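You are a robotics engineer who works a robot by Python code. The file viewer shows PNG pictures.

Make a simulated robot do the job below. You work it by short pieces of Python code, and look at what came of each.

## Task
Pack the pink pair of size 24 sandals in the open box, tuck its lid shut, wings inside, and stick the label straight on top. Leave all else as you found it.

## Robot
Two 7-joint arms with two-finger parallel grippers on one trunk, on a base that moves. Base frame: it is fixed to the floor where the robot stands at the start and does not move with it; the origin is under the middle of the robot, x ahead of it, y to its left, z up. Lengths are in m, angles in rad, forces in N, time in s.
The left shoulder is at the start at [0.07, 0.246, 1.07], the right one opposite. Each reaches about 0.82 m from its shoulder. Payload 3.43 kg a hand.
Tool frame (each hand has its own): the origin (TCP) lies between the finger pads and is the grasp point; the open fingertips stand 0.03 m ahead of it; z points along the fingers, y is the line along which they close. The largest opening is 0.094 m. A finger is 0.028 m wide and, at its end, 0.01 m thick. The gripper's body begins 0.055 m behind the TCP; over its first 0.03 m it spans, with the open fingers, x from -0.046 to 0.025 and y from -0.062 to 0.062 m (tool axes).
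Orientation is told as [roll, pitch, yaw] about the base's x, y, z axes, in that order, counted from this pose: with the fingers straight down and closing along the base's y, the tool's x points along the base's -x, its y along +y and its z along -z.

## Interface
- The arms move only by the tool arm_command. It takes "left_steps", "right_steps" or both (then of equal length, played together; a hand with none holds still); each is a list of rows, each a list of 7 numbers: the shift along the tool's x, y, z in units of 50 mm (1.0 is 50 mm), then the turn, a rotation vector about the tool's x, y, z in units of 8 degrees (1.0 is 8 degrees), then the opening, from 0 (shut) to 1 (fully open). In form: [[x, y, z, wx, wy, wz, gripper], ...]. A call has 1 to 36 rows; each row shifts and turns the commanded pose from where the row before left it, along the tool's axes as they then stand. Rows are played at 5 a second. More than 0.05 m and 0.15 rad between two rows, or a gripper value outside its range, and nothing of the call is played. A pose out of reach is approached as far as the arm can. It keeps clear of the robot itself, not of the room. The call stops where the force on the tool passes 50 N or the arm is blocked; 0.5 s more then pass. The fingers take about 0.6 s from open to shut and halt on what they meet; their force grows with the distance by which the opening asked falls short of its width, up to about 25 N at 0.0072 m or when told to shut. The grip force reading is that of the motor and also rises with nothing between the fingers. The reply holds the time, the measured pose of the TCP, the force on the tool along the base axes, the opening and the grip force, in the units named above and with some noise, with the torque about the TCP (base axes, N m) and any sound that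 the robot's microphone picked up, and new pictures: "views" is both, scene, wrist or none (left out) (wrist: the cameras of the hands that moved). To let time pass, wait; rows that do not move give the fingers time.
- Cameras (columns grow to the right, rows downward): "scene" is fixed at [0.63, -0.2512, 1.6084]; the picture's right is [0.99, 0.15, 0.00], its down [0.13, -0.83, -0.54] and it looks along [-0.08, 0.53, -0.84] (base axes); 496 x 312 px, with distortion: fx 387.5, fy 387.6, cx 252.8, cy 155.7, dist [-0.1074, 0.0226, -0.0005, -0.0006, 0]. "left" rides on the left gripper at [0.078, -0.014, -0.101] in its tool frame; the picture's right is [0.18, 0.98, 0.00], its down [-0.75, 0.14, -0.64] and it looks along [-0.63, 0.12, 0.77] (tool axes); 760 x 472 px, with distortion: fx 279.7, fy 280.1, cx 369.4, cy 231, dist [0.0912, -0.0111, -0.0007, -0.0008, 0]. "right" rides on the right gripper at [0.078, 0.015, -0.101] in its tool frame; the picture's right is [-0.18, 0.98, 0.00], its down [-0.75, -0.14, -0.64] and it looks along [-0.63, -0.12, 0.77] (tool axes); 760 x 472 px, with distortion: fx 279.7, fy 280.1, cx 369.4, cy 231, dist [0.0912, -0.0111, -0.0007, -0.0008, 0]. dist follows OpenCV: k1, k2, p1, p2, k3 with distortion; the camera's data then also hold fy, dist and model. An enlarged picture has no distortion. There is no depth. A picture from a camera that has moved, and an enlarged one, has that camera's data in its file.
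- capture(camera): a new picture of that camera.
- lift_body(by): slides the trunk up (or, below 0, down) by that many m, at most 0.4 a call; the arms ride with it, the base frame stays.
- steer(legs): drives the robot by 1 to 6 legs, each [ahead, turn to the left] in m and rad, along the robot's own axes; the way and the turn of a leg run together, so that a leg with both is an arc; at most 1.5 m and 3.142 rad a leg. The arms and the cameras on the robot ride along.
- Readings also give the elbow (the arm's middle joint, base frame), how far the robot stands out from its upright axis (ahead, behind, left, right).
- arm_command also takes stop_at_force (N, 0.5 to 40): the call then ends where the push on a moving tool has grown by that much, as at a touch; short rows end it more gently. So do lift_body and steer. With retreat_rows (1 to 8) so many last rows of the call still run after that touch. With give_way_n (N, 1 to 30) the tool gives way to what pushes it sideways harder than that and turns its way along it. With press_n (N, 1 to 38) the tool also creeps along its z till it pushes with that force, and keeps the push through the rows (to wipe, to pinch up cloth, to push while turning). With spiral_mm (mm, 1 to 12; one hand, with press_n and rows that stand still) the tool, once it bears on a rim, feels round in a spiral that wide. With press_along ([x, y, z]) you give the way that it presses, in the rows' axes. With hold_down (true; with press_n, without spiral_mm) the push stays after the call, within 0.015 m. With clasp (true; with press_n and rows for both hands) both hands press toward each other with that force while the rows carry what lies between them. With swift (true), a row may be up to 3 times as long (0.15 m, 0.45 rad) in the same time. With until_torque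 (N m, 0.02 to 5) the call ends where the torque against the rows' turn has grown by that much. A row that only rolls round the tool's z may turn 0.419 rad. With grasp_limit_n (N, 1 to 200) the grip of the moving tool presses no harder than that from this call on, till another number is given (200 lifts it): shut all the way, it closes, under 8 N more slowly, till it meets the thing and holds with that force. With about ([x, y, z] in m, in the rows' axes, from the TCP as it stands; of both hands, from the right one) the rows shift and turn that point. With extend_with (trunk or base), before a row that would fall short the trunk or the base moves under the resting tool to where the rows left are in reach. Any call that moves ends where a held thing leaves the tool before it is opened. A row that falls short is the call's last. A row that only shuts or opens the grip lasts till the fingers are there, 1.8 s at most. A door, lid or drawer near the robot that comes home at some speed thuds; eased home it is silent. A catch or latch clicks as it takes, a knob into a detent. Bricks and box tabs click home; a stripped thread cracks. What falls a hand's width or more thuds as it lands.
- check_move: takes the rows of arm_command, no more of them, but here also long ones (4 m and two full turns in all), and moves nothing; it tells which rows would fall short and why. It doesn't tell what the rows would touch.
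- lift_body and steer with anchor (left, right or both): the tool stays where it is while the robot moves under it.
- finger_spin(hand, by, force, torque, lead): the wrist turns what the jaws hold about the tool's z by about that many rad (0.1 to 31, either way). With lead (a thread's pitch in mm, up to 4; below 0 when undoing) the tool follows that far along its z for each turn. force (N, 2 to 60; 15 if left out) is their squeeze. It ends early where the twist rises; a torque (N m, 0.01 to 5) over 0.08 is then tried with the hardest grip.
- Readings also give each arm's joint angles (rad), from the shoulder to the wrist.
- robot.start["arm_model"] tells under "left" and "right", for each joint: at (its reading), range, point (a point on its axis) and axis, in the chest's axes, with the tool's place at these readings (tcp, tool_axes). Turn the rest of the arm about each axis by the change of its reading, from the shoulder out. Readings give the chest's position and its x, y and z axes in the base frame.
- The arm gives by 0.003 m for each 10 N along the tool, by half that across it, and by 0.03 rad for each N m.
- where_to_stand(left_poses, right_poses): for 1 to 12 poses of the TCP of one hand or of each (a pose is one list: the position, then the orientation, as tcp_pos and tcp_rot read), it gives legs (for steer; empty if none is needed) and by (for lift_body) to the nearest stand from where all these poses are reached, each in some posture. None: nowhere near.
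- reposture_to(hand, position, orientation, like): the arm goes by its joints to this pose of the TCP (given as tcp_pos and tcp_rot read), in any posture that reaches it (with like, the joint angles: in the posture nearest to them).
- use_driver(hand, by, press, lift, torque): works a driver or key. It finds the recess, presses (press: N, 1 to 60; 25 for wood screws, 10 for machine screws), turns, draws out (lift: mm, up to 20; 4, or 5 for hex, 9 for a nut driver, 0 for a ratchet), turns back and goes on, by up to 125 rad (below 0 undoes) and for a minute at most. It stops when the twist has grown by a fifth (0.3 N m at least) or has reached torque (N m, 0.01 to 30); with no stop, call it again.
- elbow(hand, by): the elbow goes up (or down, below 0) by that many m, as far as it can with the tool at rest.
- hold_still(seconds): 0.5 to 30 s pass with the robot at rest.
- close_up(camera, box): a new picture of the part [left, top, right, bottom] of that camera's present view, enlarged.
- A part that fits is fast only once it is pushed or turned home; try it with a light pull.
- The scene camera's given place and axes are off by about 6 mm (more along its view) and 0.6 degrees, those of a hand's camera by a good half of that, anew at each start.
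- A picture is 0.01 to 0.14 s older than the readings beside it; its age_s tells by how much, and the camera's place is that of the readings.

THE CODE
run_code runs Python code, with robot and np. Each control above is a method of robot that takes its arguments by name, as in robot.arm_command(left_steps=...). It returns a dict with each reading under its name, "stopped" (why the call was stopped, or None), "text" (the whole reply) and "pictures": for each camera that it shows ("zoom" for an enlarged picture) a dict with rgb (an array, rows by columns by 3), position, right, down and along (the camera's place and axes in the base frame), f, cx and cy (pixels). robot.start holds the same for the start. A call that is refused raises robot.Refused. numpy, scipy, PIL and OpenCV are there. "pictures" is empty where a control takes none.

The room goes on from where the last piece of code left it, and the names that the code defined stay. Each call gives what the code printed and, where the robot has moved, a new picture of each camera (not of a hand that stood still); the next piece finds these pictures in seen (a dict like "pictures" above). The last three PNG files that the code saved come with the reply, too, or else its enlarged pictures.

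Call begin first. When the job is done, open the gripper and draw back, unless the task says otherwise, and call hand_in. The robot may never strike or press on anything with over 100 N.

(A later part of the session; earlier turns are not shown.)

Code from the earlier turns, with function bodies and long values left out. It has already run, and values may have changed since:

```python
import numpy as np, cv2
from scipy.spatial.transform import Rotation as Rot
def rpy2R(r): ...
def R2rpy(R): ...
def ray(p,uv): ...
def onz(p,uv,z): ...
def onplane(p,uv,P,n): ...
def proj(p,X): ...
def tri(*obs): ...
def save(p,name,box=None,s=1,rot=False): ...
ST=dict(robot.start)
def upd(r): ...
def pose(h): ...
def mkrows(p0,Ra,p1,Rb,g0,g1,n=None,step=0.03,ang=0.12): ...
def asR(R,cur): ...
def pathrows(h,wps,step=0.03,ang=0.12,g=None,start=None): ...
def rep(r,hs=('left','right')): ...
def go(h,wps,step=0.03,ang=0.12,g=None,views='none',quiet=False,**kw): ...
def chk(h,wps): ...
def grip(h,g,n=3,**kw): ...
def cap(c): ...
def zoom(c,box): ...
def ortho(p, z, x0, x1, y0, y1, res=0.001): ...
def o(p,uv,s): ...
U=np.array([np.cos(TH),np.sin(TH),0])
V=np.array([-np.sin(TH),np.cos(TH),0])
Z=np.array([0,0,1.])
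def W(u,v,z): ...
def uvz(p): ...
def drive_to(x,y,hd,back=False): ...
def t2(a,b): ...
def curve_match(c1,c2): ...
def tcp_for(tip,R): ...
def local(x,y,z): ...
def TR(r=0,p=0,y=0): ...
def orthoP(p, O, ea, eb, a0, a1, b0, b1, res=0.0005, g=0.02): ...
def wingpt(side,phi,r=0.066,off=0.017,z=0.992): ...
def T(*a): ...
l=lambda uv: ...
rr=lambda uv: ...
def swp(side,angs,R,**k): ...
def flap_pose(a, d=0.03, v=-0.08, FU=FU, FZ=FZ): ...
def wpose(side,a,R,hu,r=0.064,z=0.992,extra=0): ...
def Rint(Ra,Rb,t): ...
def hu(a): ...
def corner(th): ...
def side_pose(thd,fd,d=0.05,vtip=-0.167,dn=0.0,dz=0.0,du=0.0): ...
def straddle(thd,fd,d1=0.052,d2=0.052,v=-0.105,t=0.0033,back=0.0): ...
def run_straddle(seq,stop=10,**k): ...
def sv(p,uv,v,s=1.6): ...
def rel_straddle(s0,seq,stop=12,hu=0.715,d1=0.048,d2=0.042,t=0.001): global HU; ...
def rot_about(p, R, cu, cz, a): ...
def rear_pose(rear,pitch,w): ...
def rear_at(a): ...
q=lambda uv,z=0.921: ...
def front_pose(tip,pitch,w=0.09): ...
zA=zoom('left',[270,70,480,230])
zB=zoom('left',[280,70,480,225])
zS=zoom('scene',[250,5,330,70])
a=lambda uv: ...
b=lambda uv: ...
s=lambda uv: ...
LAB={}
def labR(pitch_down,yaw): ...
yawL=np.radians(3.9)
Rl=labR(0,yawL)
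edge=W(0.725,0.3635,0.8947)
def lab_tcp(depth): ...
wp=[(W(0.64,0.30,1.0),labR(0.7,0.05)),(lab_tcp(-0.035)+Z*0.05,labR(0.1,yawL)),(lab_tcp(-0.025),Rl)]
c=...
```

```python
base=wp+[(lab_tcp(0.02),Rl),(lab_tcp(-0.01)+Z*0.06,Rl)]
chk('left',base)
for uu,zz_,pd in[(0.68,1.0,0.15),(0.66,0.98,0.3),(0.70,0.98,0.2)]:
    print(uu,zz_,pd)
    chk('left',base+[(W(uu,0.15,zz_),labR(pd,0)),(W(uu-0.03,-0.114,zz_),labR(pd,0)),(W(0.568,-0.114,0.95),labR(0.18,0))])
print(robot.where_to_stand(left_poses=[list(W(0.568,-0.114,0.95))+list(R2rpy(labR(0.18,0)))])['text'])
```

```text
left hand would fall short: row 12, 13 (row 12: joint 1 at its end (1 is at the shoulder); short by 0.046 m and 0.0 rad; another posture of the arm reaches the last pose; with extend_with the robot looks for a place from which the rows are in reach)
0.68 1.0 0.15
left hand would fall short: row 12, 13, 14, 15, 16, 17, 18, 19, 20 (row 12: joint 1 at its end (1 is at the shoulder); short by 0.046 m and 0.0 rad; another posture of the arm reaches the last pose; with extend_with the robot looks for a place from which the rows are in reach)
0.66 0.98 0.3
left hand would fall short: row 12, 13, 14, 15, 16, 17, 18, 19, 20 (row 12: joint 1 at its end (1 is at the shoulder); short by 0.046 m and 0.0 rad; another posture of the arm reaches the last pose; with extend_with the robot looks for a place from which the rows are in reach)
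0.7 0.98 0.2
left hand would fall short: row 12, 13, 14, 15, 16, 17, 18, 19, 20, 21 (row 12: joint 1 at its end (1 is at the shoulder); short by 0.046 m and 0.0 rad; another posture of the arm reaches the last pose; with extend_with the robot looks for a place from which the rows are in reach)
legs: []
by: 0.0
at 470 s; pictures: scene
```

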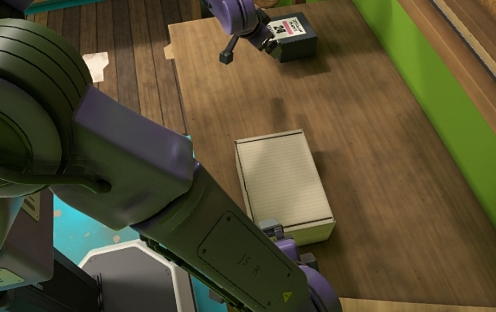

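```python
from scipy.optimize import least_squares
AM=robot.start['arm_model']
def fk(h,q,dz=0):
    m=AM[h];Rm=np.eye(3);t=np.zeros(3);pts=[]
    for i in range(7):
        ax=np.array(m['axis'][i]);ax=ax/np.linalg.norm(ax);pt=np.array(m['point'][i])
        pts.append(Rm@pt+t)
        Q=Rot.from_rotvec(ax*(q[i]-m['at'][i])).as_matrix()
        t=Rm@(pt-Q@pt)+t;Rm=Rm@Q
    Cx=np.array(ST['chest axes']).T;Cp=np.array(ST['chest position'])+Z*dz
    p=Rm@np.array(m['tcp'])+t;R=Rm@np.array(m['tool_axes']).T
    return Cx@p+Cp,Cx@R,[Cx@x+Cp for x in pts]
p,R,pts=fk('left',ST['left_joint angles']);print(p,pose('left')[0],R2rpy(R),ST['left_tcp_rot'],pts[3],ST['left_elbow'],ST['left_joint angles'])
def ik(h,p,R,q0,dz=0,wreg=0.01):
    rg=np.array(AM[h]['range']);q0=np.clip(q0,rg[:,0]+0.03,rg[:,1]-0.03)
    def f(q):
        a,B,_=fk(h,q,dz)
        return np.r_[(a-p)*10,Rot.from_matrix(B.T@R).as_rotvec(),wreg*(q-q0)]
    s=least_squares(f,q0,bounds=(rg[:,0]+0.02,rg[:,1]-0.02),max_nfev=60)
    return s.x,np.linalg.norm(s.fun[:6])
rng=np.random.default_rng(0);rg=np.array(AM['left']['range'])
pg=lab_tcp(0.02);pp_=W(0.568,-0.114,0.95);Rp_=labR(0.18,0)
for name,(p,R) in dict(grasp=(pg,Rl),place=(pp_,Rp_)).items():
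    out=[]
    for i in range(25):
        q,e=ik('left',p,R,rng.uniform(rg[:,0],rg[:,1]))
        if e<0.01: out.append((np.minimum(q-rg[:,0],rg[:,1]-q).min(),q,uvz(fk('left',q)[2][3])))
    print(name)
    for m,q,e in sorted(out,key=lambda x:-x[0]): print(round(m,2),q.round(2),e.round(2))
```

```text
[0.5397 0.5041 0.9707] [0.5383 0.5024 0.9704] [ 0.2922 -0.6012  0.742 ] [0.292, -0.601, 0.743] [0.2478 0.4236 1.3394] [0.245, 0.4234, 1.3401] [2.19, 0.59, 0.414, 1.738, -1.6, -1.089, 1.92]
grasp
0.96 [ 1.63  0.74  0.22  1.38 -1.12  1.45 -2.04] [0.39 0.34 1.2 ]
0.89 [ 1.54  0.91  0.48  1.38 -1.23  1.32 -2.11] [0.36 0.37 1.19]
0.84 [ 1.36  1.05  0.82  1.38 -1.34  1.17 -2.16] [0.33 0.39 1.16]
0.81 [ 1.08  1.13  1.22  1.38 -1.43  1.03 -2.19] [0.3  0.39 1.14]
0.8 [ 0.98  1.14  1.36  1.38 -1.45  0.98 -2.2 ] [0.29 0.4  1.13]
0.8 [ 0.9   1.14  1.48  1.38 -1.48  0.95 -2.21] [0.28 0.4  1.12]
0.79 [ 0.88  1.14  1.5   1.38 -1.48  0.94 -2.21] [0.28 0.4  1.12]
0.55 [ 1.17  1.11  1.1   1.38  2.32 -1.07  1.53] [0.31 0.39 1.15]
0.42 [ 0.42  1.09  2.14  1.38 -1.62  0.73 -2.21] [0.25 0.39 1.08]
0.31 [ 1.5   0.02 -0.58  1.38 -2.55 -1.72  2.66] [0.46 0.17 1.17]
0.19 [ 1.27 -0.21 -0.96  1.38 -0.08  1.63 -1.21] [0.45 0.11 1.12]
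0.18 [ 0.27  1.03  2.38  1.38 -1.69  0.63 -2.2 ] [0.24 0.38 1.06]
0.16 [ 1.34 -0.15 -0.84  1.38 -2.33 -1.67  2.84] [0.45 0.13 1.13]
0.07 [ 0.66 -0.33 -1.8   1.38  0.65  1.2  -0.63] [0.36 0.08 1.  ]
0.04 [ 1.62  0.78  0.27  1.38  2.82 -1.43  1.9 ] [0.39 0.34 1.2 ]
place
0.44 [ 0.06  0.17  2.13  1.94 -1.45  1.31  2.4 ] [0.21 0.17 0.93]
0.36 [ 1.03  0.32  1.29  1.94 -1.16  2.11  2.64] [0.41 0.21 1.06]
0.35 [ 1.04  0.31  1.28  1.94 -1.15  2.11  2.65] [0.42 0.21 1.07]
0.3 [-0.1   0.05  2.26  1.94  2.25 -1.11 -0.16] [0.16 0.14 0.93]
0.16 [ 1.81 -0.24  0.67  1.94 -0.3   2.11 -2.81] [0.45 0.06 1.26]
0.08 [ 0.42  0.32  1.82  1.94  2.78 -1.67  0.32] [0.3  0.21 0.96]
0.02 [ 1.92 -0.38  0.61  1.94 -0.09  2.   -2.61] [0.43 0.02 1.29]
0.02 [ 0.49  0.34  1.77  1.94  2.84 -1.72  0.38] [0.31 0.21 0.97]
0.02 [ 1.92 -0.38  0.61  1.94 -0.09  2.   -2.61] [0.43 0.02 1.29]
0.02 [ 1.92 -0.38  0.61  1.94 -0.09  2.   -2.61] [0.43 0.02 1.29]
0.02 [ 1.92 -0.38  0.61  1.94 -0.09  2.   -2.61] [0.43 0.02 1.29]
0.02 [ 1.48  0.09  0.91  1.94 -0.8   2.26  2.98] [0.46 0.15 1.17]
0.02 [ 0.49  0.34  1.77  1.94  2.84 -1.72  0.38] [0.31 0.21 0.97]
0.02 [ 1.92 -0.38  0.61  1.94 -0.09  2.   -2.61] [0.43 0.02 1.29]
0.02 [ 1.05  0.31  1.28  1.94 -2.84 -2.12  0.96] [0.42 0.21 1.07]
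at 470 s; pictures: none, as the robot has not moved
```

```python
def labR(pitch_down,yaw):
    return Rot.from_rotvec(Z*yaw).as_matrix()@Rot.from_rotvec(-V*(np.pi/2-pitch_down)).as_matrix()@TR(0,0,np.pi/2)
Rl=labR(0,yawL);print(uvz(Rl[:,0]),uvz(Rl[:,1]),uvz(Rl[:,2]))
r=go('left',[(W(0.60,0.28,1.12),None)],step=0.025,quiet=True)
pt_=W(0.66,0.33,1.08);Rt=labR(0.1,yawL)
q,e=ik('left',pt_,Rt,np.array([1.54,0.91,0.48,1.38,-1.23,1.32,1.03]));print(q,e,uvz(fk('left',q)[2][3]))
q0=np.array(ST['left_joint angles'])
for t in np.linspace(0,1,6):
    a,B,pts=fk('left',q0+(q-q0)*t);print(uvz(a),uvz(pts[3]))
r=upd(robot.reposture_to(hand='left',position=[float(x) for x in pt_],orientation=[float(x) for x in R2rpy(Rt)],like=[float(x) for x in q]));rep(r,('left',))
print(ST['left_joint angles'],uvz(ST['left_elbow']))
base=[(lab_tcp(-0.035)+Z*0.05,labR(0.05,yawL)),(lab_tcp(-0.025),Rl),(lab_tcp(0.02),Rl),(lab_tcp(-0.01)+Z*0.08,Rl)]
chk('left',base+[(W(0.66,0.15,0.99),labR(0.1,0)),(W(0.60,-0.114,0.99),labR(0.18,0)),(W(0.568,-0.114,0.95),labR(0.18,0))])
```

```text
[ 0.068  -0.9977 -0.    ] [-0.  0. -1.] [ 0.9977  0.068  -0.    ]
[ 1.7922  1.6611  0.9981  2.1091 -0.6566  0.6483  0.2265] 0.0004828387009873374 [0.1739 0.4352 1.2004]
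[0.6031 0.2814 1.1199] [0.26   0.3539 1.4003]
[0.6017 0.176  1.0545] [0.2781 0.3824 1.3493]
[0.6113 0.1066 1.056 ] [0.2766 0.4054 1.2972]
[0.6424 0.1103 1.0852] [0.2561 0.4222 1.2509]
[0.6717 0.1936 1.099 ] [0.2201 0.4322 1.2171]
[0.66 0.33 1.08] [0.1739 0.4352 1.2004]
left pos [0.4853 0.5571 1.0792] rot [-1.468 -0.001  2.028] F [-0.1, 0.4, -0.4] M [-0.01, -0.01, 0.01] w 0.0935 gf 0.2
[1.941, 1.665, 0.85, 2.1, -0.654, 0.639, 0.216] [0.1724 0.4351 1.1977]
every row is in reach
at 475 s; pictures: scene, left
```

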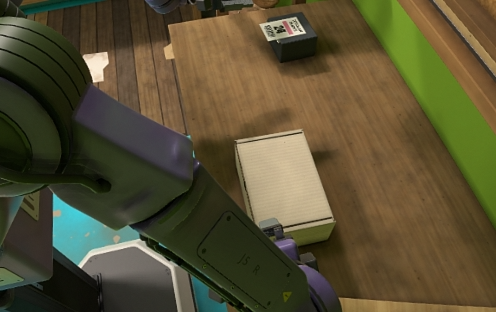

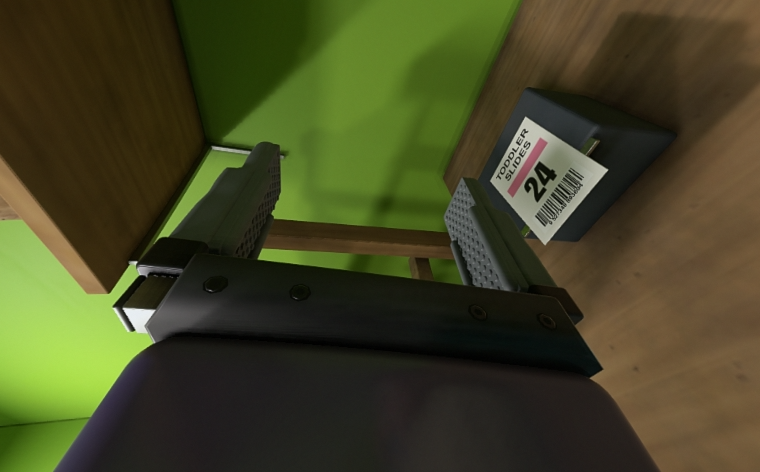

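```python
r=go('left',base[:1],g=0.2,step=0.02,stop_at_force=5,quiet=True)
r=go('left',base[1:2],step=0.008,stop_at_force=4)
r=upd(robot.hold_still(seconds=0.6));print(r['text'])
zl=zoom('left',[300,40,480,240]);save(zl,'a.png',s=1.5)
```

```text
left pos [0.4822 0.5892 0.8947] rot [-1.576 -0.003  2.027] F [0.4, -0.4, 0.2] M [0.01, -0.02, -0.02] w 0.0191 gf 0.0
  > left joints allow a turn about the tool's z of: [4.014, -2.094]
time_s: 484.7
left_tcp_pos: [0.4823, 0.5892, 0.8945]
left_tcp_rot: [-1.572, -0.001, 2.03]
left_force: [0.2, 0.1, 0.6]
left_mean force: [0.15, 0.01, 0.01]
left_moment: [0.01, -0.04, 0.02]
left_grip_width: 0.0191
left_grasp_force: 0.0
left_joint angles: [1.477, 1.14, 0.66, 1.559, -1.379, 1.272, 0.904]
left_elbow: [0.1314, 0.4858, 1.1756]
right_tcp_pos: [0.6406, -0.062, 1.0202]
right_tcp_rot: [0.6, -0.101, 0.388]
right_force: [-1.3, 0.9, -0.3]
right_mean force: [0.28, 0.24, -0.13]
right_moment: [0.02, 0.02, -0.05]
right_grip_width: 0.0939
right_grasp_force: 0.0
right_joint angles: [2.536, -0.229, -0.309, 2.044, -2.246, 1.241, 1.707]
right_elbow: [0.4521, -0.1289, 1.4298]
trunk travel left (down, up): [-0.791, 0.049]
robot x, y, heading: [0.1383, -0.0572, 0.407]
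stands out: [0.6, 0.272, 0.572, 0.371]
chest position: [0.1399, -0.0546, 1.2116]
chest axes: [[0.9194, 0.3933, -0.0002], [-0.3933, 0.9194, -0.0001], [0.0001, 0.0002, 1.0]]
at 485 s; pictures: scene, left, a.png
```

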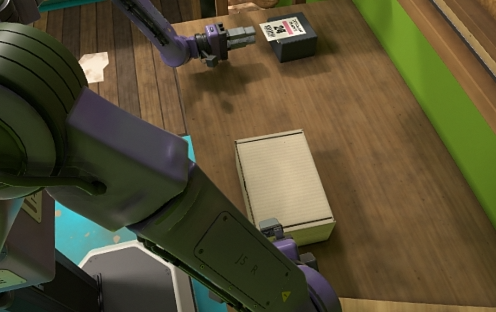

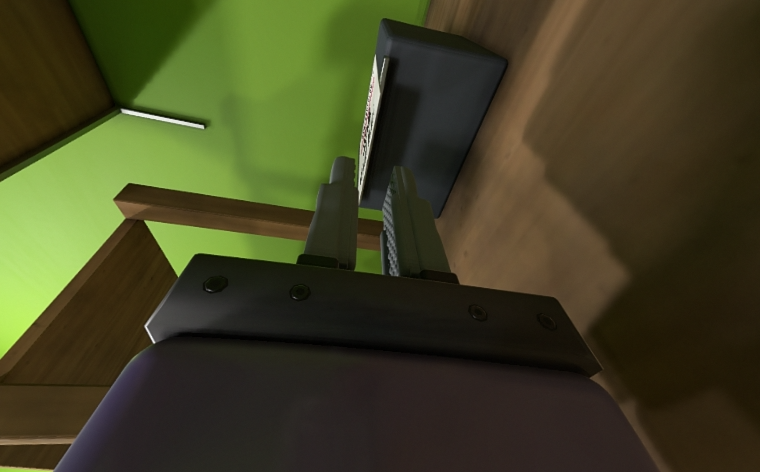

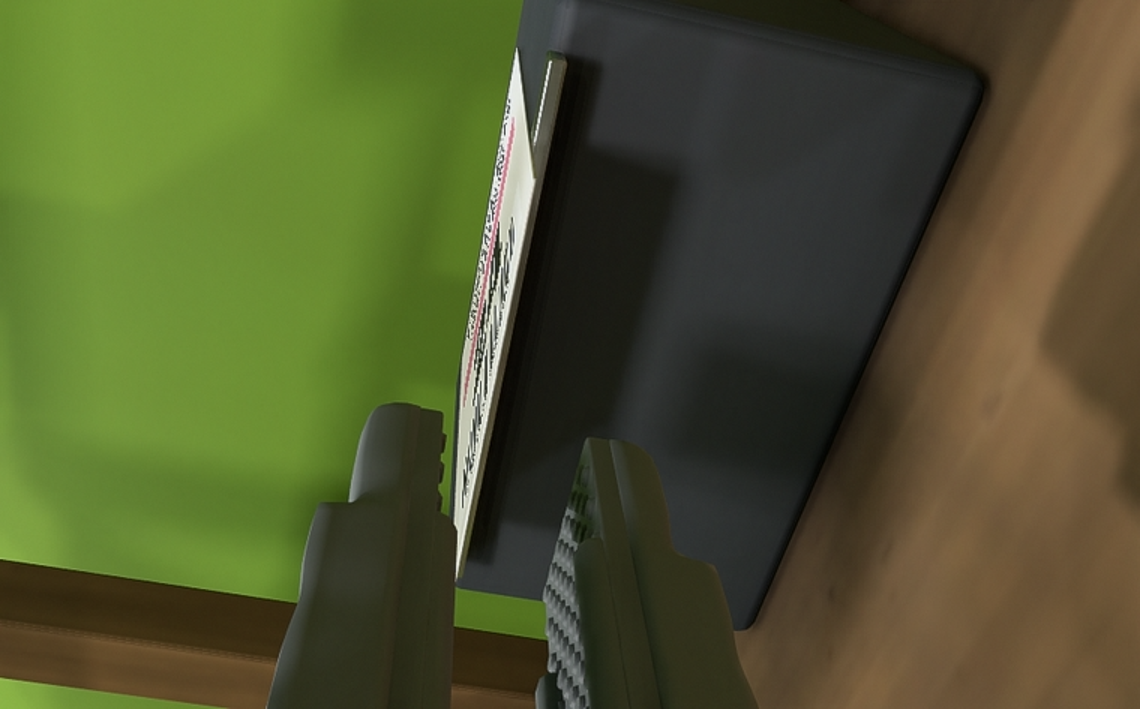

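```python
p,R=pose('left')
def tool(X): return R.T@(X-p)
for uv,P in[((535,180),W(0.7275,0.3262,0)),((458,580),W(0.7226,0.4007,0)),((517,49),W(0.8393,0.3342,0))]:
    o_,v_=ray(zl,(np.array(uv)+0.5)/1.5-0.5)
    t=np.linalg.norm((P-o_)[:2])/np.linalg.norm(v_[:2]);X=o_+t*v_;print(uvz(X),tool(X))
for uv in[(443,412),(590,438)]:
    X=onplane(zl,(np.array(uv)+0.5)/1.5-0.5,p+R[:,2]*0.03,R[:,2]);print('finger tip',tool(X))
r=go('left',[(lab_tcp(0.019),Rl)],step=0.005,stop_at_force=3)
zl=zoom('left',[300,40,480,240]);save(zl,'a.png',s=1.5)
zS=zoom('scene',[235,5,330,70]);save(zS,'b.png',s=2)
```

```text
[0.7276 0.326  0.8948] [ 0.0401 -0.0003  0.0551]
[0.7253 0.3974 0.8944] [-0.0313  0.0002  0.0578]
[0.8392 0.3348 0.8955] [ 0.0391 -0.0009  0.167 ]
finger tip [ 0.0149 -0.0086  0.03  ]
finger tip [0.0148 0.0122 0.03  ]
left pos [0.5242 0.6051 0.8926] rot [-1.572  0.001  2.03 ] F [-0.1, -0.5, -0.2] M [0.0, 0.0, 0.01] w 0.0191 gf 0.1
  > left joints allow a turn about the tool's z of: [5.236, -1.92]
at 487 s; pictures: scene, left, a.png, b.png
```

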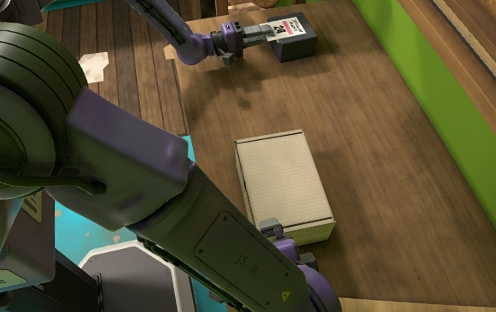

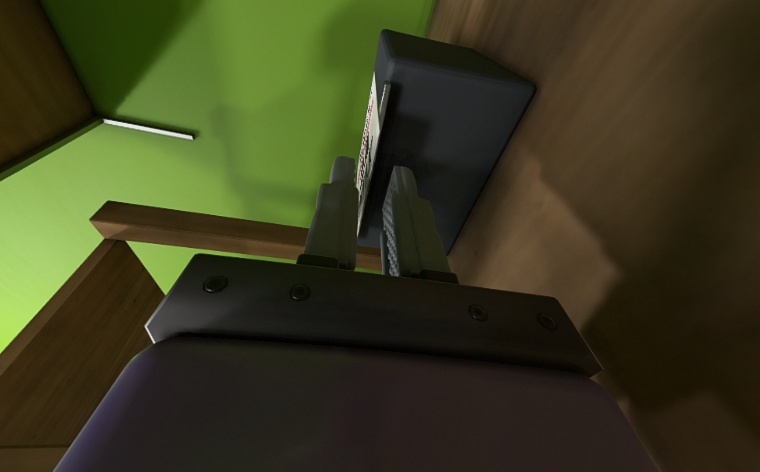

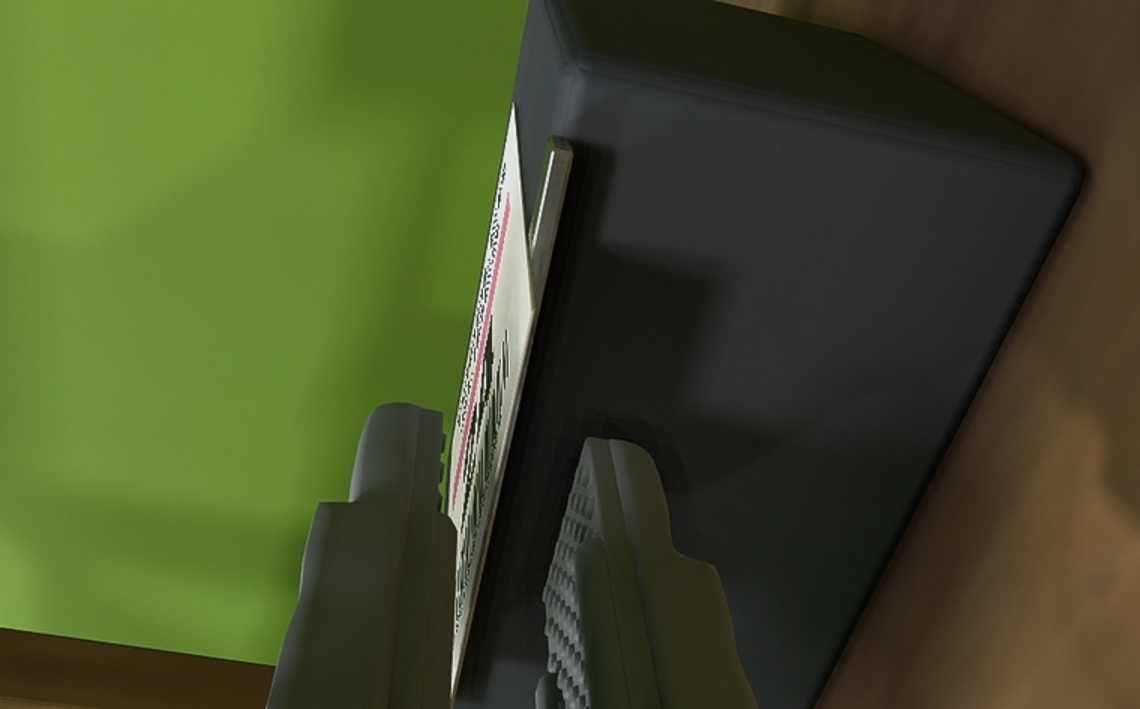

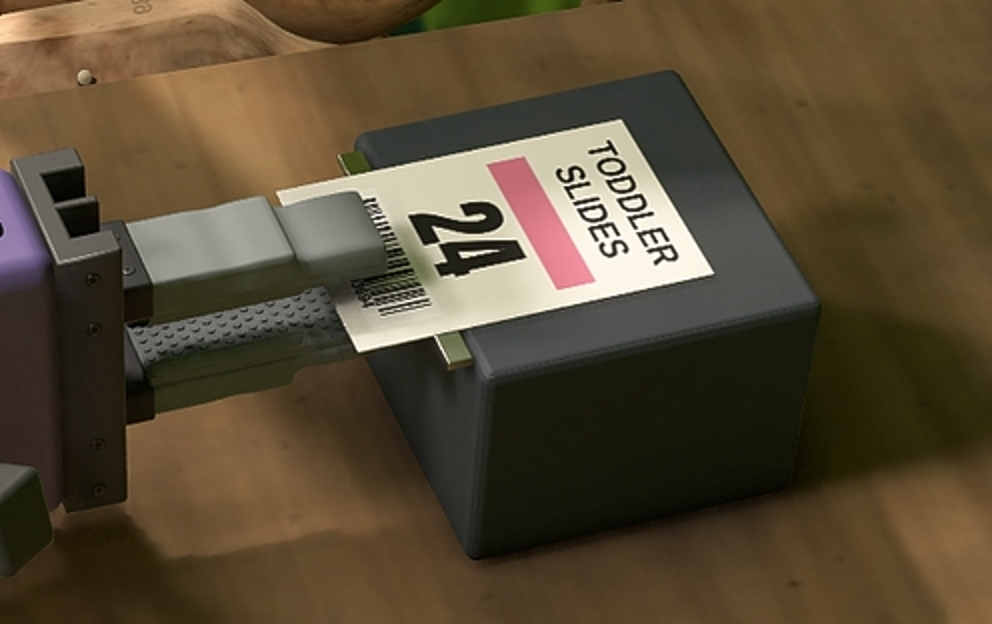

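```python
p,R=pose('left')
r=go('left',[(p+Z*0.003,R)],step=0.002)
r=grip('left',0.08,n=3)
zl=zoom('left',[300,40,480,240]);save(zl,'a.png',s=1.5)
r=grip('left',0.0,n=1,grasp_limit_n=20)
r=grip('left',0.0,n=3)
GL=pose('left')
zl=zoom('left',[300,40,480,240]);save(zl,'b.png',s=1.5)
```

```text
left pos [0.5235 0.6051 0.8947] rot [-1.572  0.001  2.03 ] F [-0.6, 0.3, -0.8] M [0.01, 0.0, -0.02] w 0.0191 gf 0.1
  > left joints allow a turn about the tool's z of: [5.236, -1.92]
left pos [0.5245 0.6065 0.8963] rot [-1.569  0.008  2.031] F [-0.1, -0.2, -0.1] M [0.0, 0.01, -0.01] w 0.0083 gf 0.0
  > left joints allow a turn about the tool's z of: [5.236, -1.92]
left pos [0.5246 0.6062 0.896 ] rot [-1.572 -0.001  2.03 ] F [0.1, 0.5, 1.8] M [-0.02, 0.01, 0.02] w 0.0004 gf 0.2
  > left joints allow a turn about the tool's z of: [5.236, -1.92]
left pos [0.5246 0.6062 0.896 ] rot [-1.572 -0.001  2.03 ] F [0.0, 0.1, 0.9] M [0.0, -0.03, 0.04] w 0.0004 gf 0.1
  > left joints allow a turn about the tool's z of: [5.236, -1.92]
at 495 s; pictures: scene, left, a.png, b.png
```

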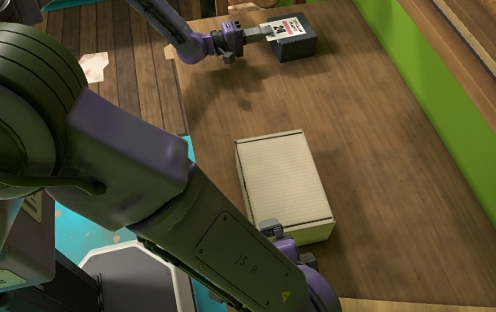

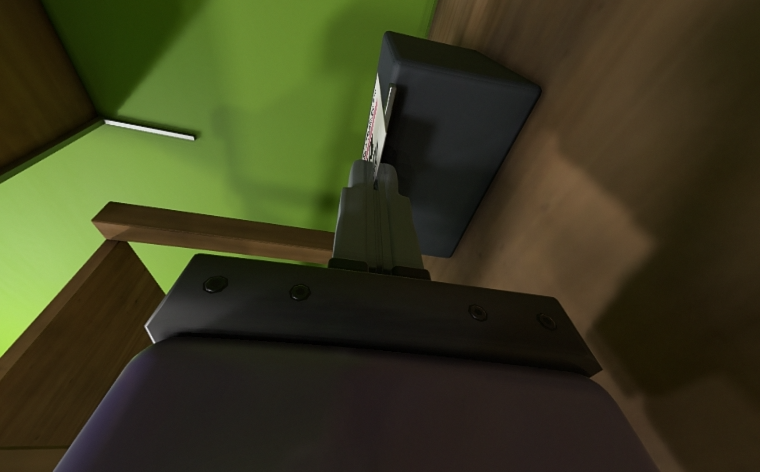

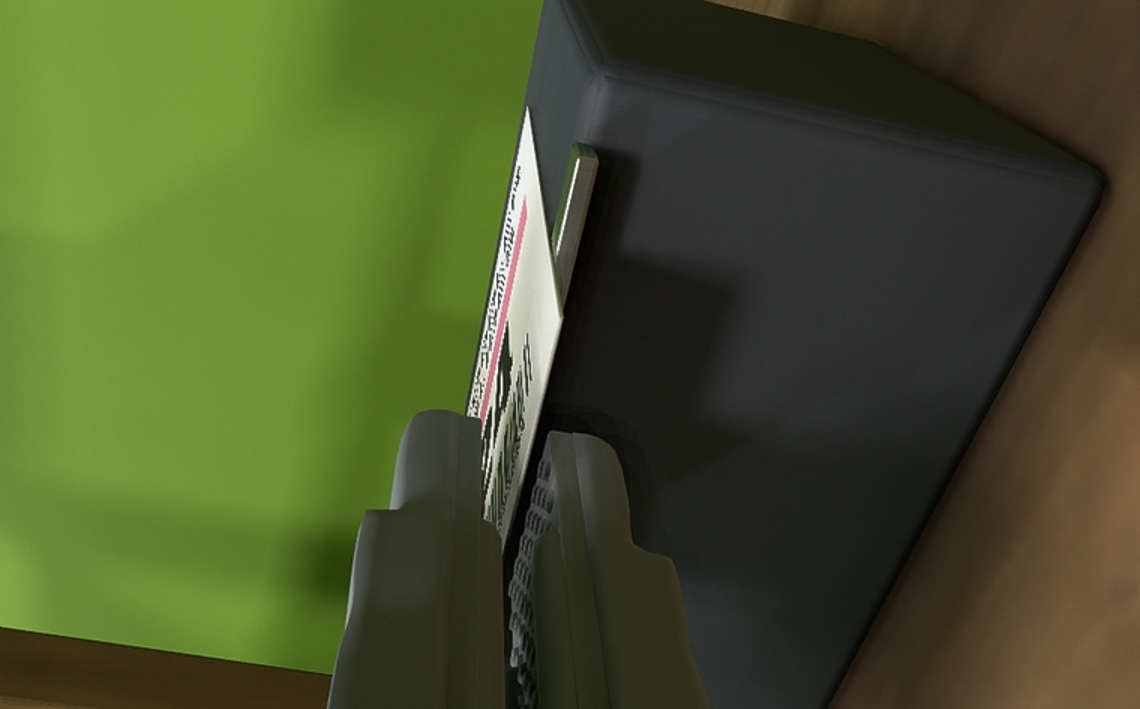

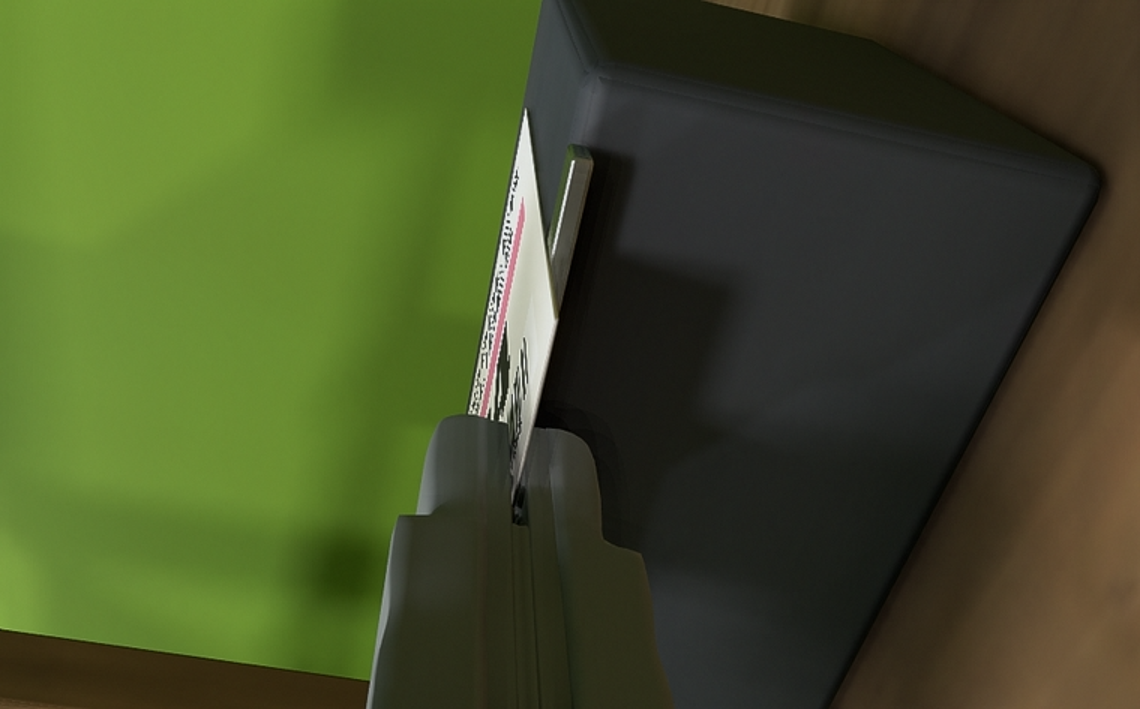

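```python
r=grip('left',0.0,n=4,grasp_limit_n=200)
r=upd(robot.hold_still(seconds=1));rep(r,('left',))
```

```text
left pos [0.5246 0.6062 0.896 ] rot [-1.572 -0.001  2.03 ] F [0.3, 0.5, 0.7] M [0.03, -0.03, 0.0] w 0.0004 gf 0.6
  > left joints allow a turn about the tool's z of: [5.236, -1.92]
left pos [0.5246 0.6062 0.896 ] rot [-1.572 -0.001  2.03 ] F [0.3, -0.1, 0.0] M [0.0, 0.04, -0.02] w 0.0004 gf 0.8
at 497 s; pictures: scene
```

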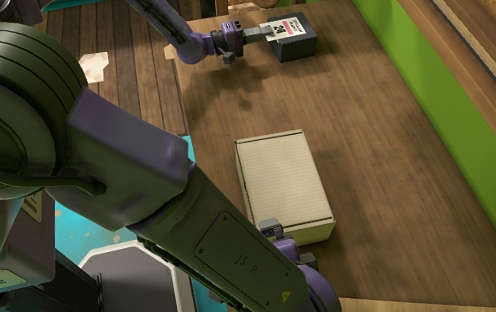

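```python
r=upd(robot.hold_still(seconds=3));rep(r,('left',))
r=grip('left',0.14,n=3)
r=grip('left',0.0,n=1)
r=grip('left',0.0,n=4)
print(r['text'])
```

```text
left pos [0.5246 0.6062 0.896 ] rot [-1.572 -0.001  2.03 ] F [0.1, 0.2, -0.1] M [0.0, 0.06, -0.04] w 0.0004 gf 0.3
left pos [0.5238 0.6064 0.8947] rot [-1.572 -0.001  2.03 ] F [0.5, 0.7, 0.2] M [0.02, -0.01, -0.01] w 0.0134 gf 0.1
  > left joints allow a turn about the tool's z of: [5.236, -1.92]
left pos [0.5238 0.6064 0.8951] rot [-1.57  -0.001  2.028] F [0.2, -1.0, -0.4] M [-0.01, 0.05, 0.0] w 0.0 gf 21.4
  > left joints allow a turn about the tool's z of: [5.236, -1.92]
left pos [0.5244 0.6056 0.8967] rot [-1.572 -0.001  2.03 ] F [1.3, 0.4, 0.0] M [0.01, 0.01, 0.03] w 0.0 gf 21.6
  > left joints allow a turn about the tool's z of: [5.236, -1.92]
time_s: 502.2
left_tcp_pos: [0.5244, 0.6056, 0.8967]
left_tcp_rot: [-1.572, -0.001, 2.03]
left_force: [1.3, 0.4, 0.0]
left_mean force: [0.07, -0.18, 0.07]
left_moment: [0.01, 0.01, 0.03]
left_grip_width: 0.0
left_grasp_force: 21.6
left_joint angles: [1.466, 1.018, 0.679, 1.41, -1.293, 1.21, 0.981]
left_elbow: [0.1622, 0.4796, 1.1704]
right_tcp_pos: [0.6406, -0.062, 1.0202]
right_tcp_rot: [0.6, -0.101, 0.388]
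right_force: [1.0, 0.7, -0.6]
right_mean force: [0.02, 0.09, -0.08]
right_moment: [0.0, 0.02, 0.0]
right_grip_width: 0.0939
right_grasp_force: 0.1
right_joint angles: [2.536, -0.227, -0.309, 2.044, -2.246, 1.241, 1.707]
right_elbow: [0.4521, -0.1289, 1.4298]
left joints allow a turn about the tool's z of: [5.236, -1.92]
trunk travel left (down, up): [-0.791, 0.049]
robot x, y, heading: [0.1383, -0.0572, 0.407]
stands out: [0.645, 0.272, 0.557, 0.371]
chest position: [0.1399, -0.0547, 1.2116]
chest axes: [[0.9194, 0.3933, -0.0001], [-0.3933, 0.9194, -0.0001], [0.0001, 0.0002, 1.0]]
at 502 s; pictures: scene
```

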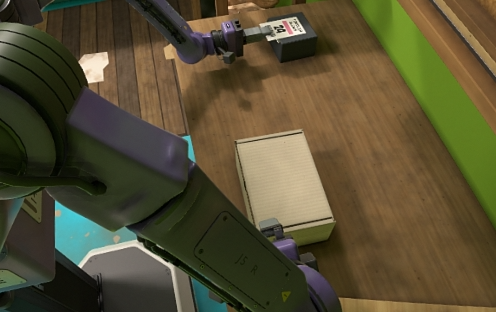

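```python
GL=pose('left');p,R=GL
r=go('left',[(p+Z*0.012-R[:,2]*0.004,R)],step=0.002,stop_at_force=6)
zl=zoom('left',[300,40,480,240]);save(zl,'a.png',s=1.5)
zS=zoom('scene',[235,5,330,70]);save(zS,'b.png',s=2)
```

```text
left pos [0.5203 0.6037 0.9065] rot [-1.57  -0.001  2.03 ] F [-0.3, 0.2, 0.5] M [-0.01, 0.02, -0.01] w 0.0 gf 21.5
  > left joints allow a turn about the tool's z of: [5.236, -2.094]
at 504 s; pictures: scene, left, a.png, b.png
```

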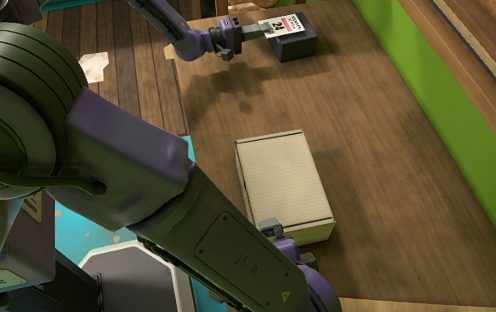

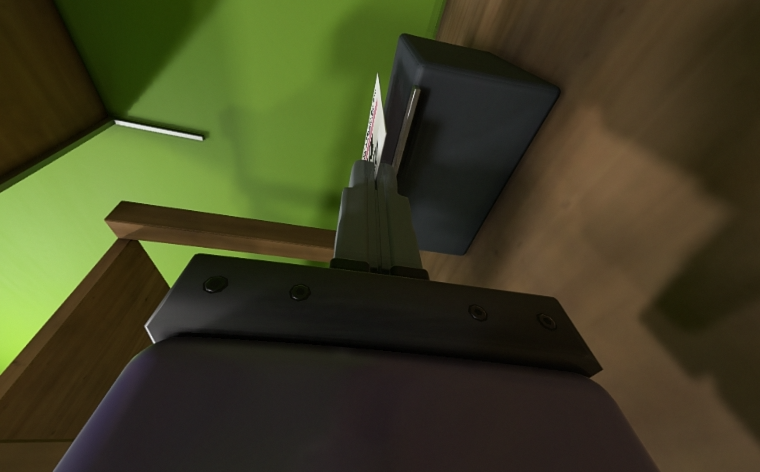

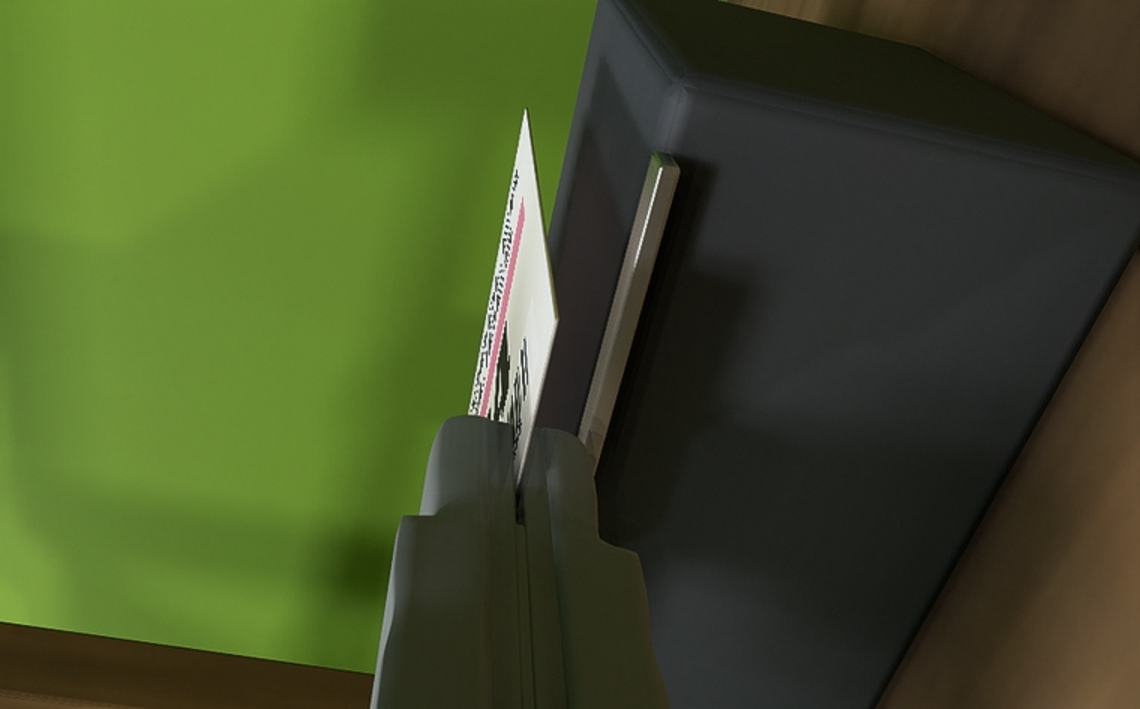

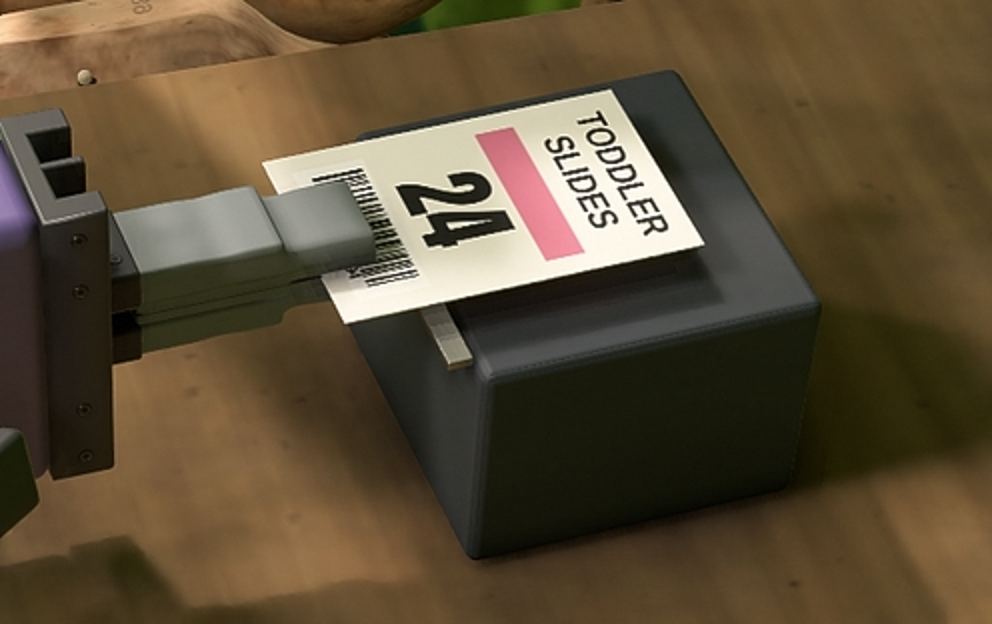

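```python
p,R=pose('left')
r=go('left',[(p+Z*0.08-R[:,2]*0.02,R)],step=0.015,stop_at_force=6,quiet=True)
wp=[(W(0.62,-0.2,1.08),TR(0.2,0,0)),(W(0.66,-0.115,1.07),TR(0,0.0,0))]
c=chk('right',wp+[(W(0.675,-0.115,0.95),TR())])
r=go('right',wp,step=0.02,ang=0.1);print(uvz(ST['right_elbow']),ST['right_joint angles'])
PT=cap('right')
```

```text
right hand would fall short: row 2, 3, 4, 5 (row 2: the arm would meet the robot's body; short by 0.009 m and 0.035 rad; another posture of the arm reaches the last pose; with extend_with the robot looks for a place from which the rows are in reach)
right pos [0.6507 0.0427 1.0742] rot [ 0.23  -0.004  0.388] F [0.0, 0.3, -0.4] M [0.02, -0.01, -0.01] w 0.0939 gf 0.1
  > right hand out of reach, approached as far as the arm can: row 7 (row 7: the arm would meet the robot's body; short by 0.009 m and 0.035 rad)
  > right joints allow a turn about the tool's z of: [0.0, -5.585]
[ 0.3364 -0.2612  1.442 ] [2.658, -0.302, 0.04, 1.74, -2.833, 1.089, 2.672]
at 511 s; pictures: scene, right, left
```

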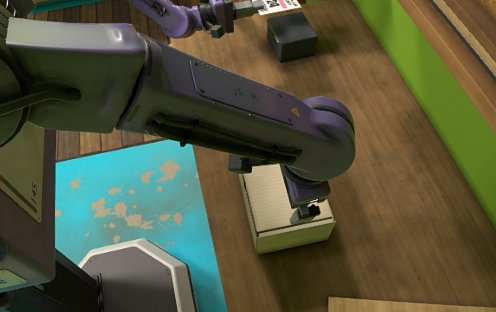

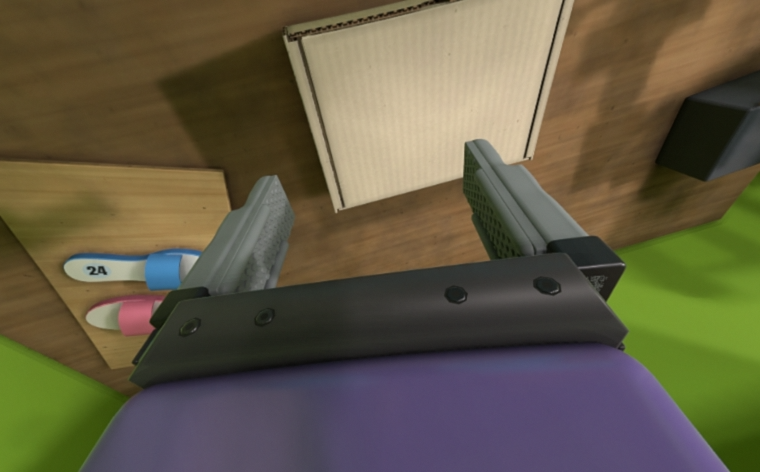

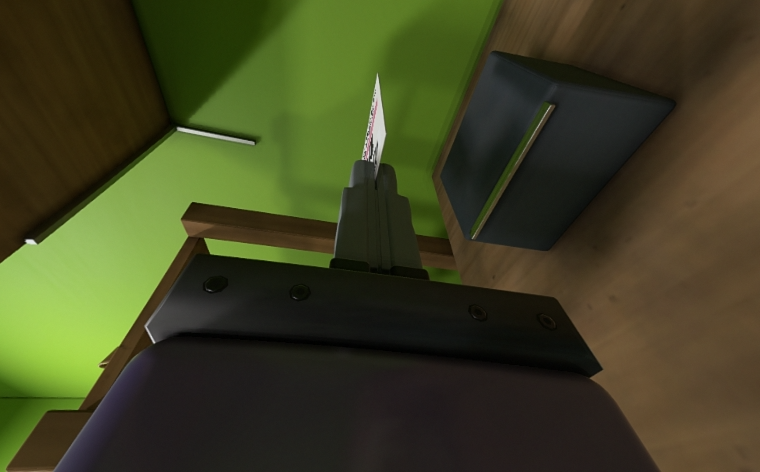

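```python
p,R=pose('right')
r=go('right',[(W(0.60,-0.27,1.12),R)],step=0.02,quiet=True)
pt_=W(0.60,-0.25,1.12);Rt=TR(0.1,0,0)
q0=np.array(ST['right_joint angles']);print(q0)
for like in([2.0,0.9,1.0,1.8,-0.6,-1.6,1.3],):
    q,e=ik('right',pt_,Rt,np.array(like));print(q,e,uvz(fk('right',q)[2][3]))
    for t in np.linspace(0,1,7):
        a,B,pts=fk('right',q0+(q-q0)*t);print(uvz(a),uvz(pts[3]))
```

```text
[ 2.775 -0.274 -0.094  1.834 -2.857  1.215  2.487]
[ 2.1736  0.7434  1.0992  1.7998 -0.6085 -1.6301  1.4182] 2.4974446852616682e-05 [ 0.3816 -0.5222  1.3394]
[ 0.5995 -0.2685  1.1224] [ 0.3076 -0.2712  1.4698]
[ 0.6536 -0.1938  1.1003] [ 0.3363 -0.3131  1.463 ]
[ 0.697  -0.1554  1.1052] [ 0.3605 -0.356   1.4484]
[ 0.7183 -0.1599  1.1085] [ 0.3786 -0.3991  1.4272]
[ 0.7048 -0.1871  1.1013] [ 0.3888 -0.4418  1.4007]
[ 0.6588 -0.2172  1.0996] [ 0.3901 -0.4832  1.3708]
[ 0.6  -0.25  1.12] [ 0.3816 -0.5222  1.3394]
at 512 s; pictures: scene, right
```

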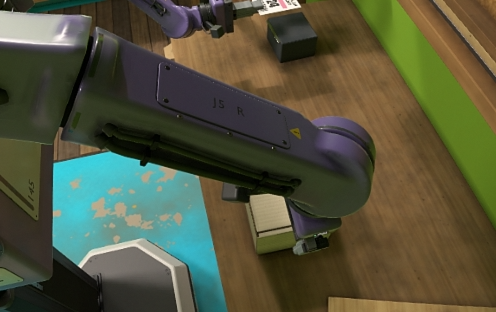

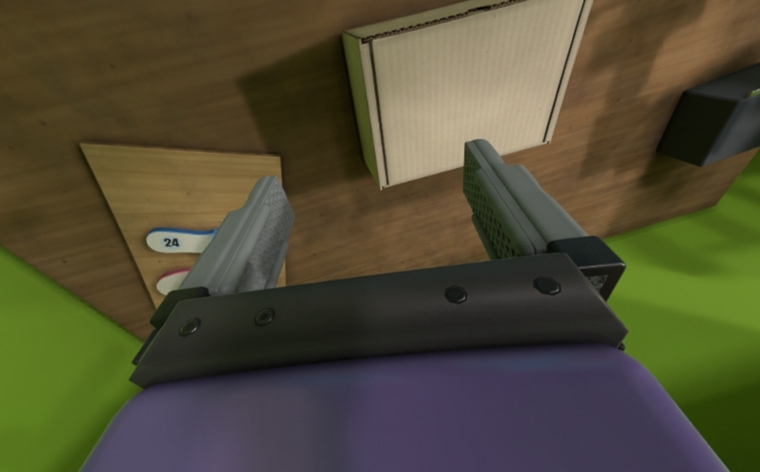

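```python
r=upd(robot.reposture_to(hand='right',position=[float(x) for x in pt_],orientation=[float(x) for x in R2rpy(Rt)],like=[float(x) for x in q]));rep(r,('right',))
print(ST['right_joint angles'],uvz(ST['right_elbow']))
wp=[(W(0.625,-0.125,1.09),TR(0,0.0,0))]
c=chk('right',wp+[(W(0.675,-0.115,1.0),TR()),(W(0.675,-0.115,0.95),TR())])
r=go('right',wp,step=0.02,ang=0.1);print(uvz(ST['right_elbow']),ST['right_joint angles'])
PT=cap('right')
save(orthoP(PT,Z*0.9235,V,U,-0.25,0.02,0.53,0.74,0.00025),'a.png')
```

```text
right pos [ 0.65   -0.0033  1.1192] rot [0.096 0.002 0.391] F [-0.1, 0.0, 0.4] M [-0.02, 0.03, 0.0] w 0.0939 gf 0.2
[2.257, 0.707, 1.002, 1.801, -0.569, -1.567, 1.365] [ 0.3774 -0.5185  1.3568]
every row is in reach
right pos [0.6254 0.123  1.0912] rot [ 0.003 -0.003  0.389] F [1.3, -0.2, 0.1] M [-0.04, 0.01, 0.0] w 0.0939 gf 0.0
  > right joints allow a turn about the tool's z of: [2.094, -5.236]
[ 0.4362 -0.3927  1.3574] [2.124, 0.244, 1.044, 1.485, -0.532, -1.534, 1.475]
at 518 s; pictures: scene, right, a.png
```

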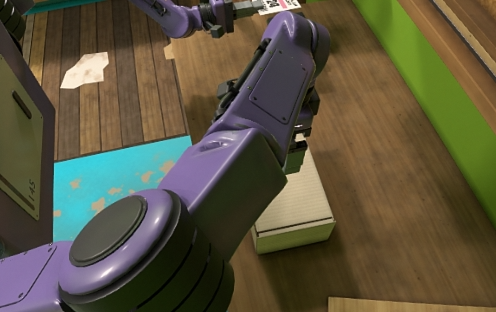

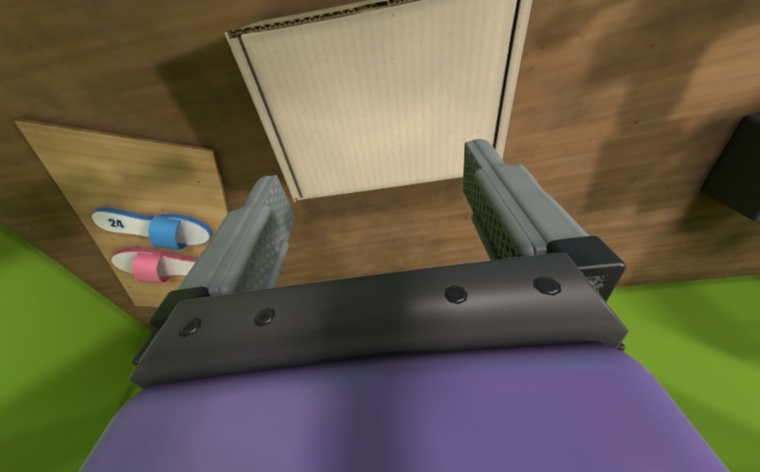

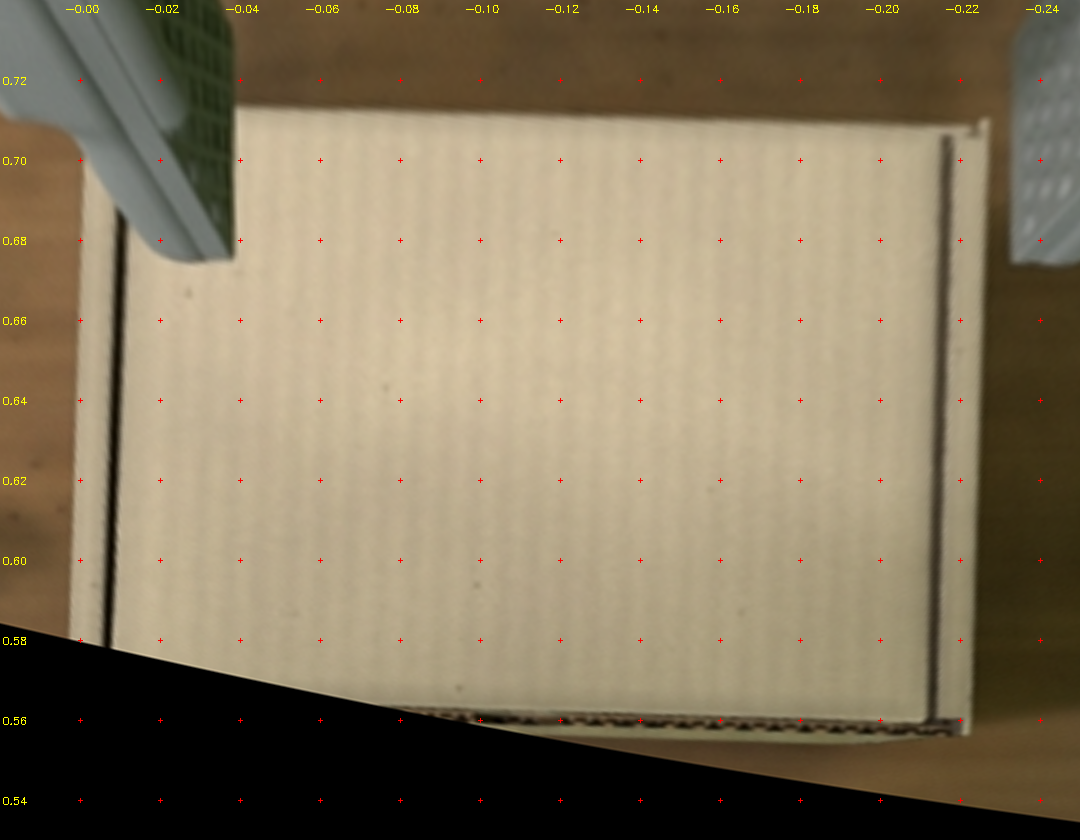

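```python
p,R=GL
LT={k:R.T@(W(*LAB[k][0])-p) for k in('near R','near L','far R','far L')};print(LT)
farT=(LT['far R']+LT['far L'])/2;farT[1]=0;print(farT)
yawB=np.radians(-1.5);Ub=U*np.cos(yawB)+V*np.sin(yawB);Vb=np.cross(Z,Ub)
Cl=W(0.637,-0.112,0.9235)
def place_pose(h,al=np.radians(11),dyaw=0,dv=0,du=0):
    R=labR(al,yawB+dyaw);return Cl+Ub*(0.056+du)+Vb*dv+Z*h-R@farT,R
wp=[(W(0.66,0.15,0.995),labR(0.1,0)),(W(0.60,-0.05,0.995),labR(0.18,0)),place_pose(0.025)]
c=chk('left',wp+[place_pose(0.0),(place_pose(0.004)[0]-Ub*0.05,place_pose(0)[1])])
if 'every row' in c['text']:
    r=go('left',wp,step=0.018,ang=0.08,stop_at_force=6);print(uvz(ST['left_elbow']),ST['left_joint angles'],uvz(ST['left_tcp_pos']))
    PT=cap('right');save(PT,'a.png',s=1.5)
```

```text
{'near R': array([0.0359, 0.0016, 0.01  ]), 'near L': array([-0.0388,  0.0023,  0.0103]), 'far R': array([0.0358, 0.0016, 0.1221]), 'far L': array([-0.0387,  0.0021,  0.1219])}
[-0.0015  0.      0.122 ]
every row is in reach
left pos [0.573  0.1145 0.9728] rot [-1.377  0.004  1.936] F [-0.2, -0.4, -0.4] M [0.02, 0.01, -0.02] w 0.0 gf 21.4
  > left joints allow a turn about the tool's z of: [2.618, -3.665]
[0.4623 0.1785 1.1736] [1.477, 0.188, 1.0, 2.004, -0.81, 2.192, -0.225] [ 0.5736 -0.1115  0.9728]
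at 538 s; pictures: scene, left, a.png
```

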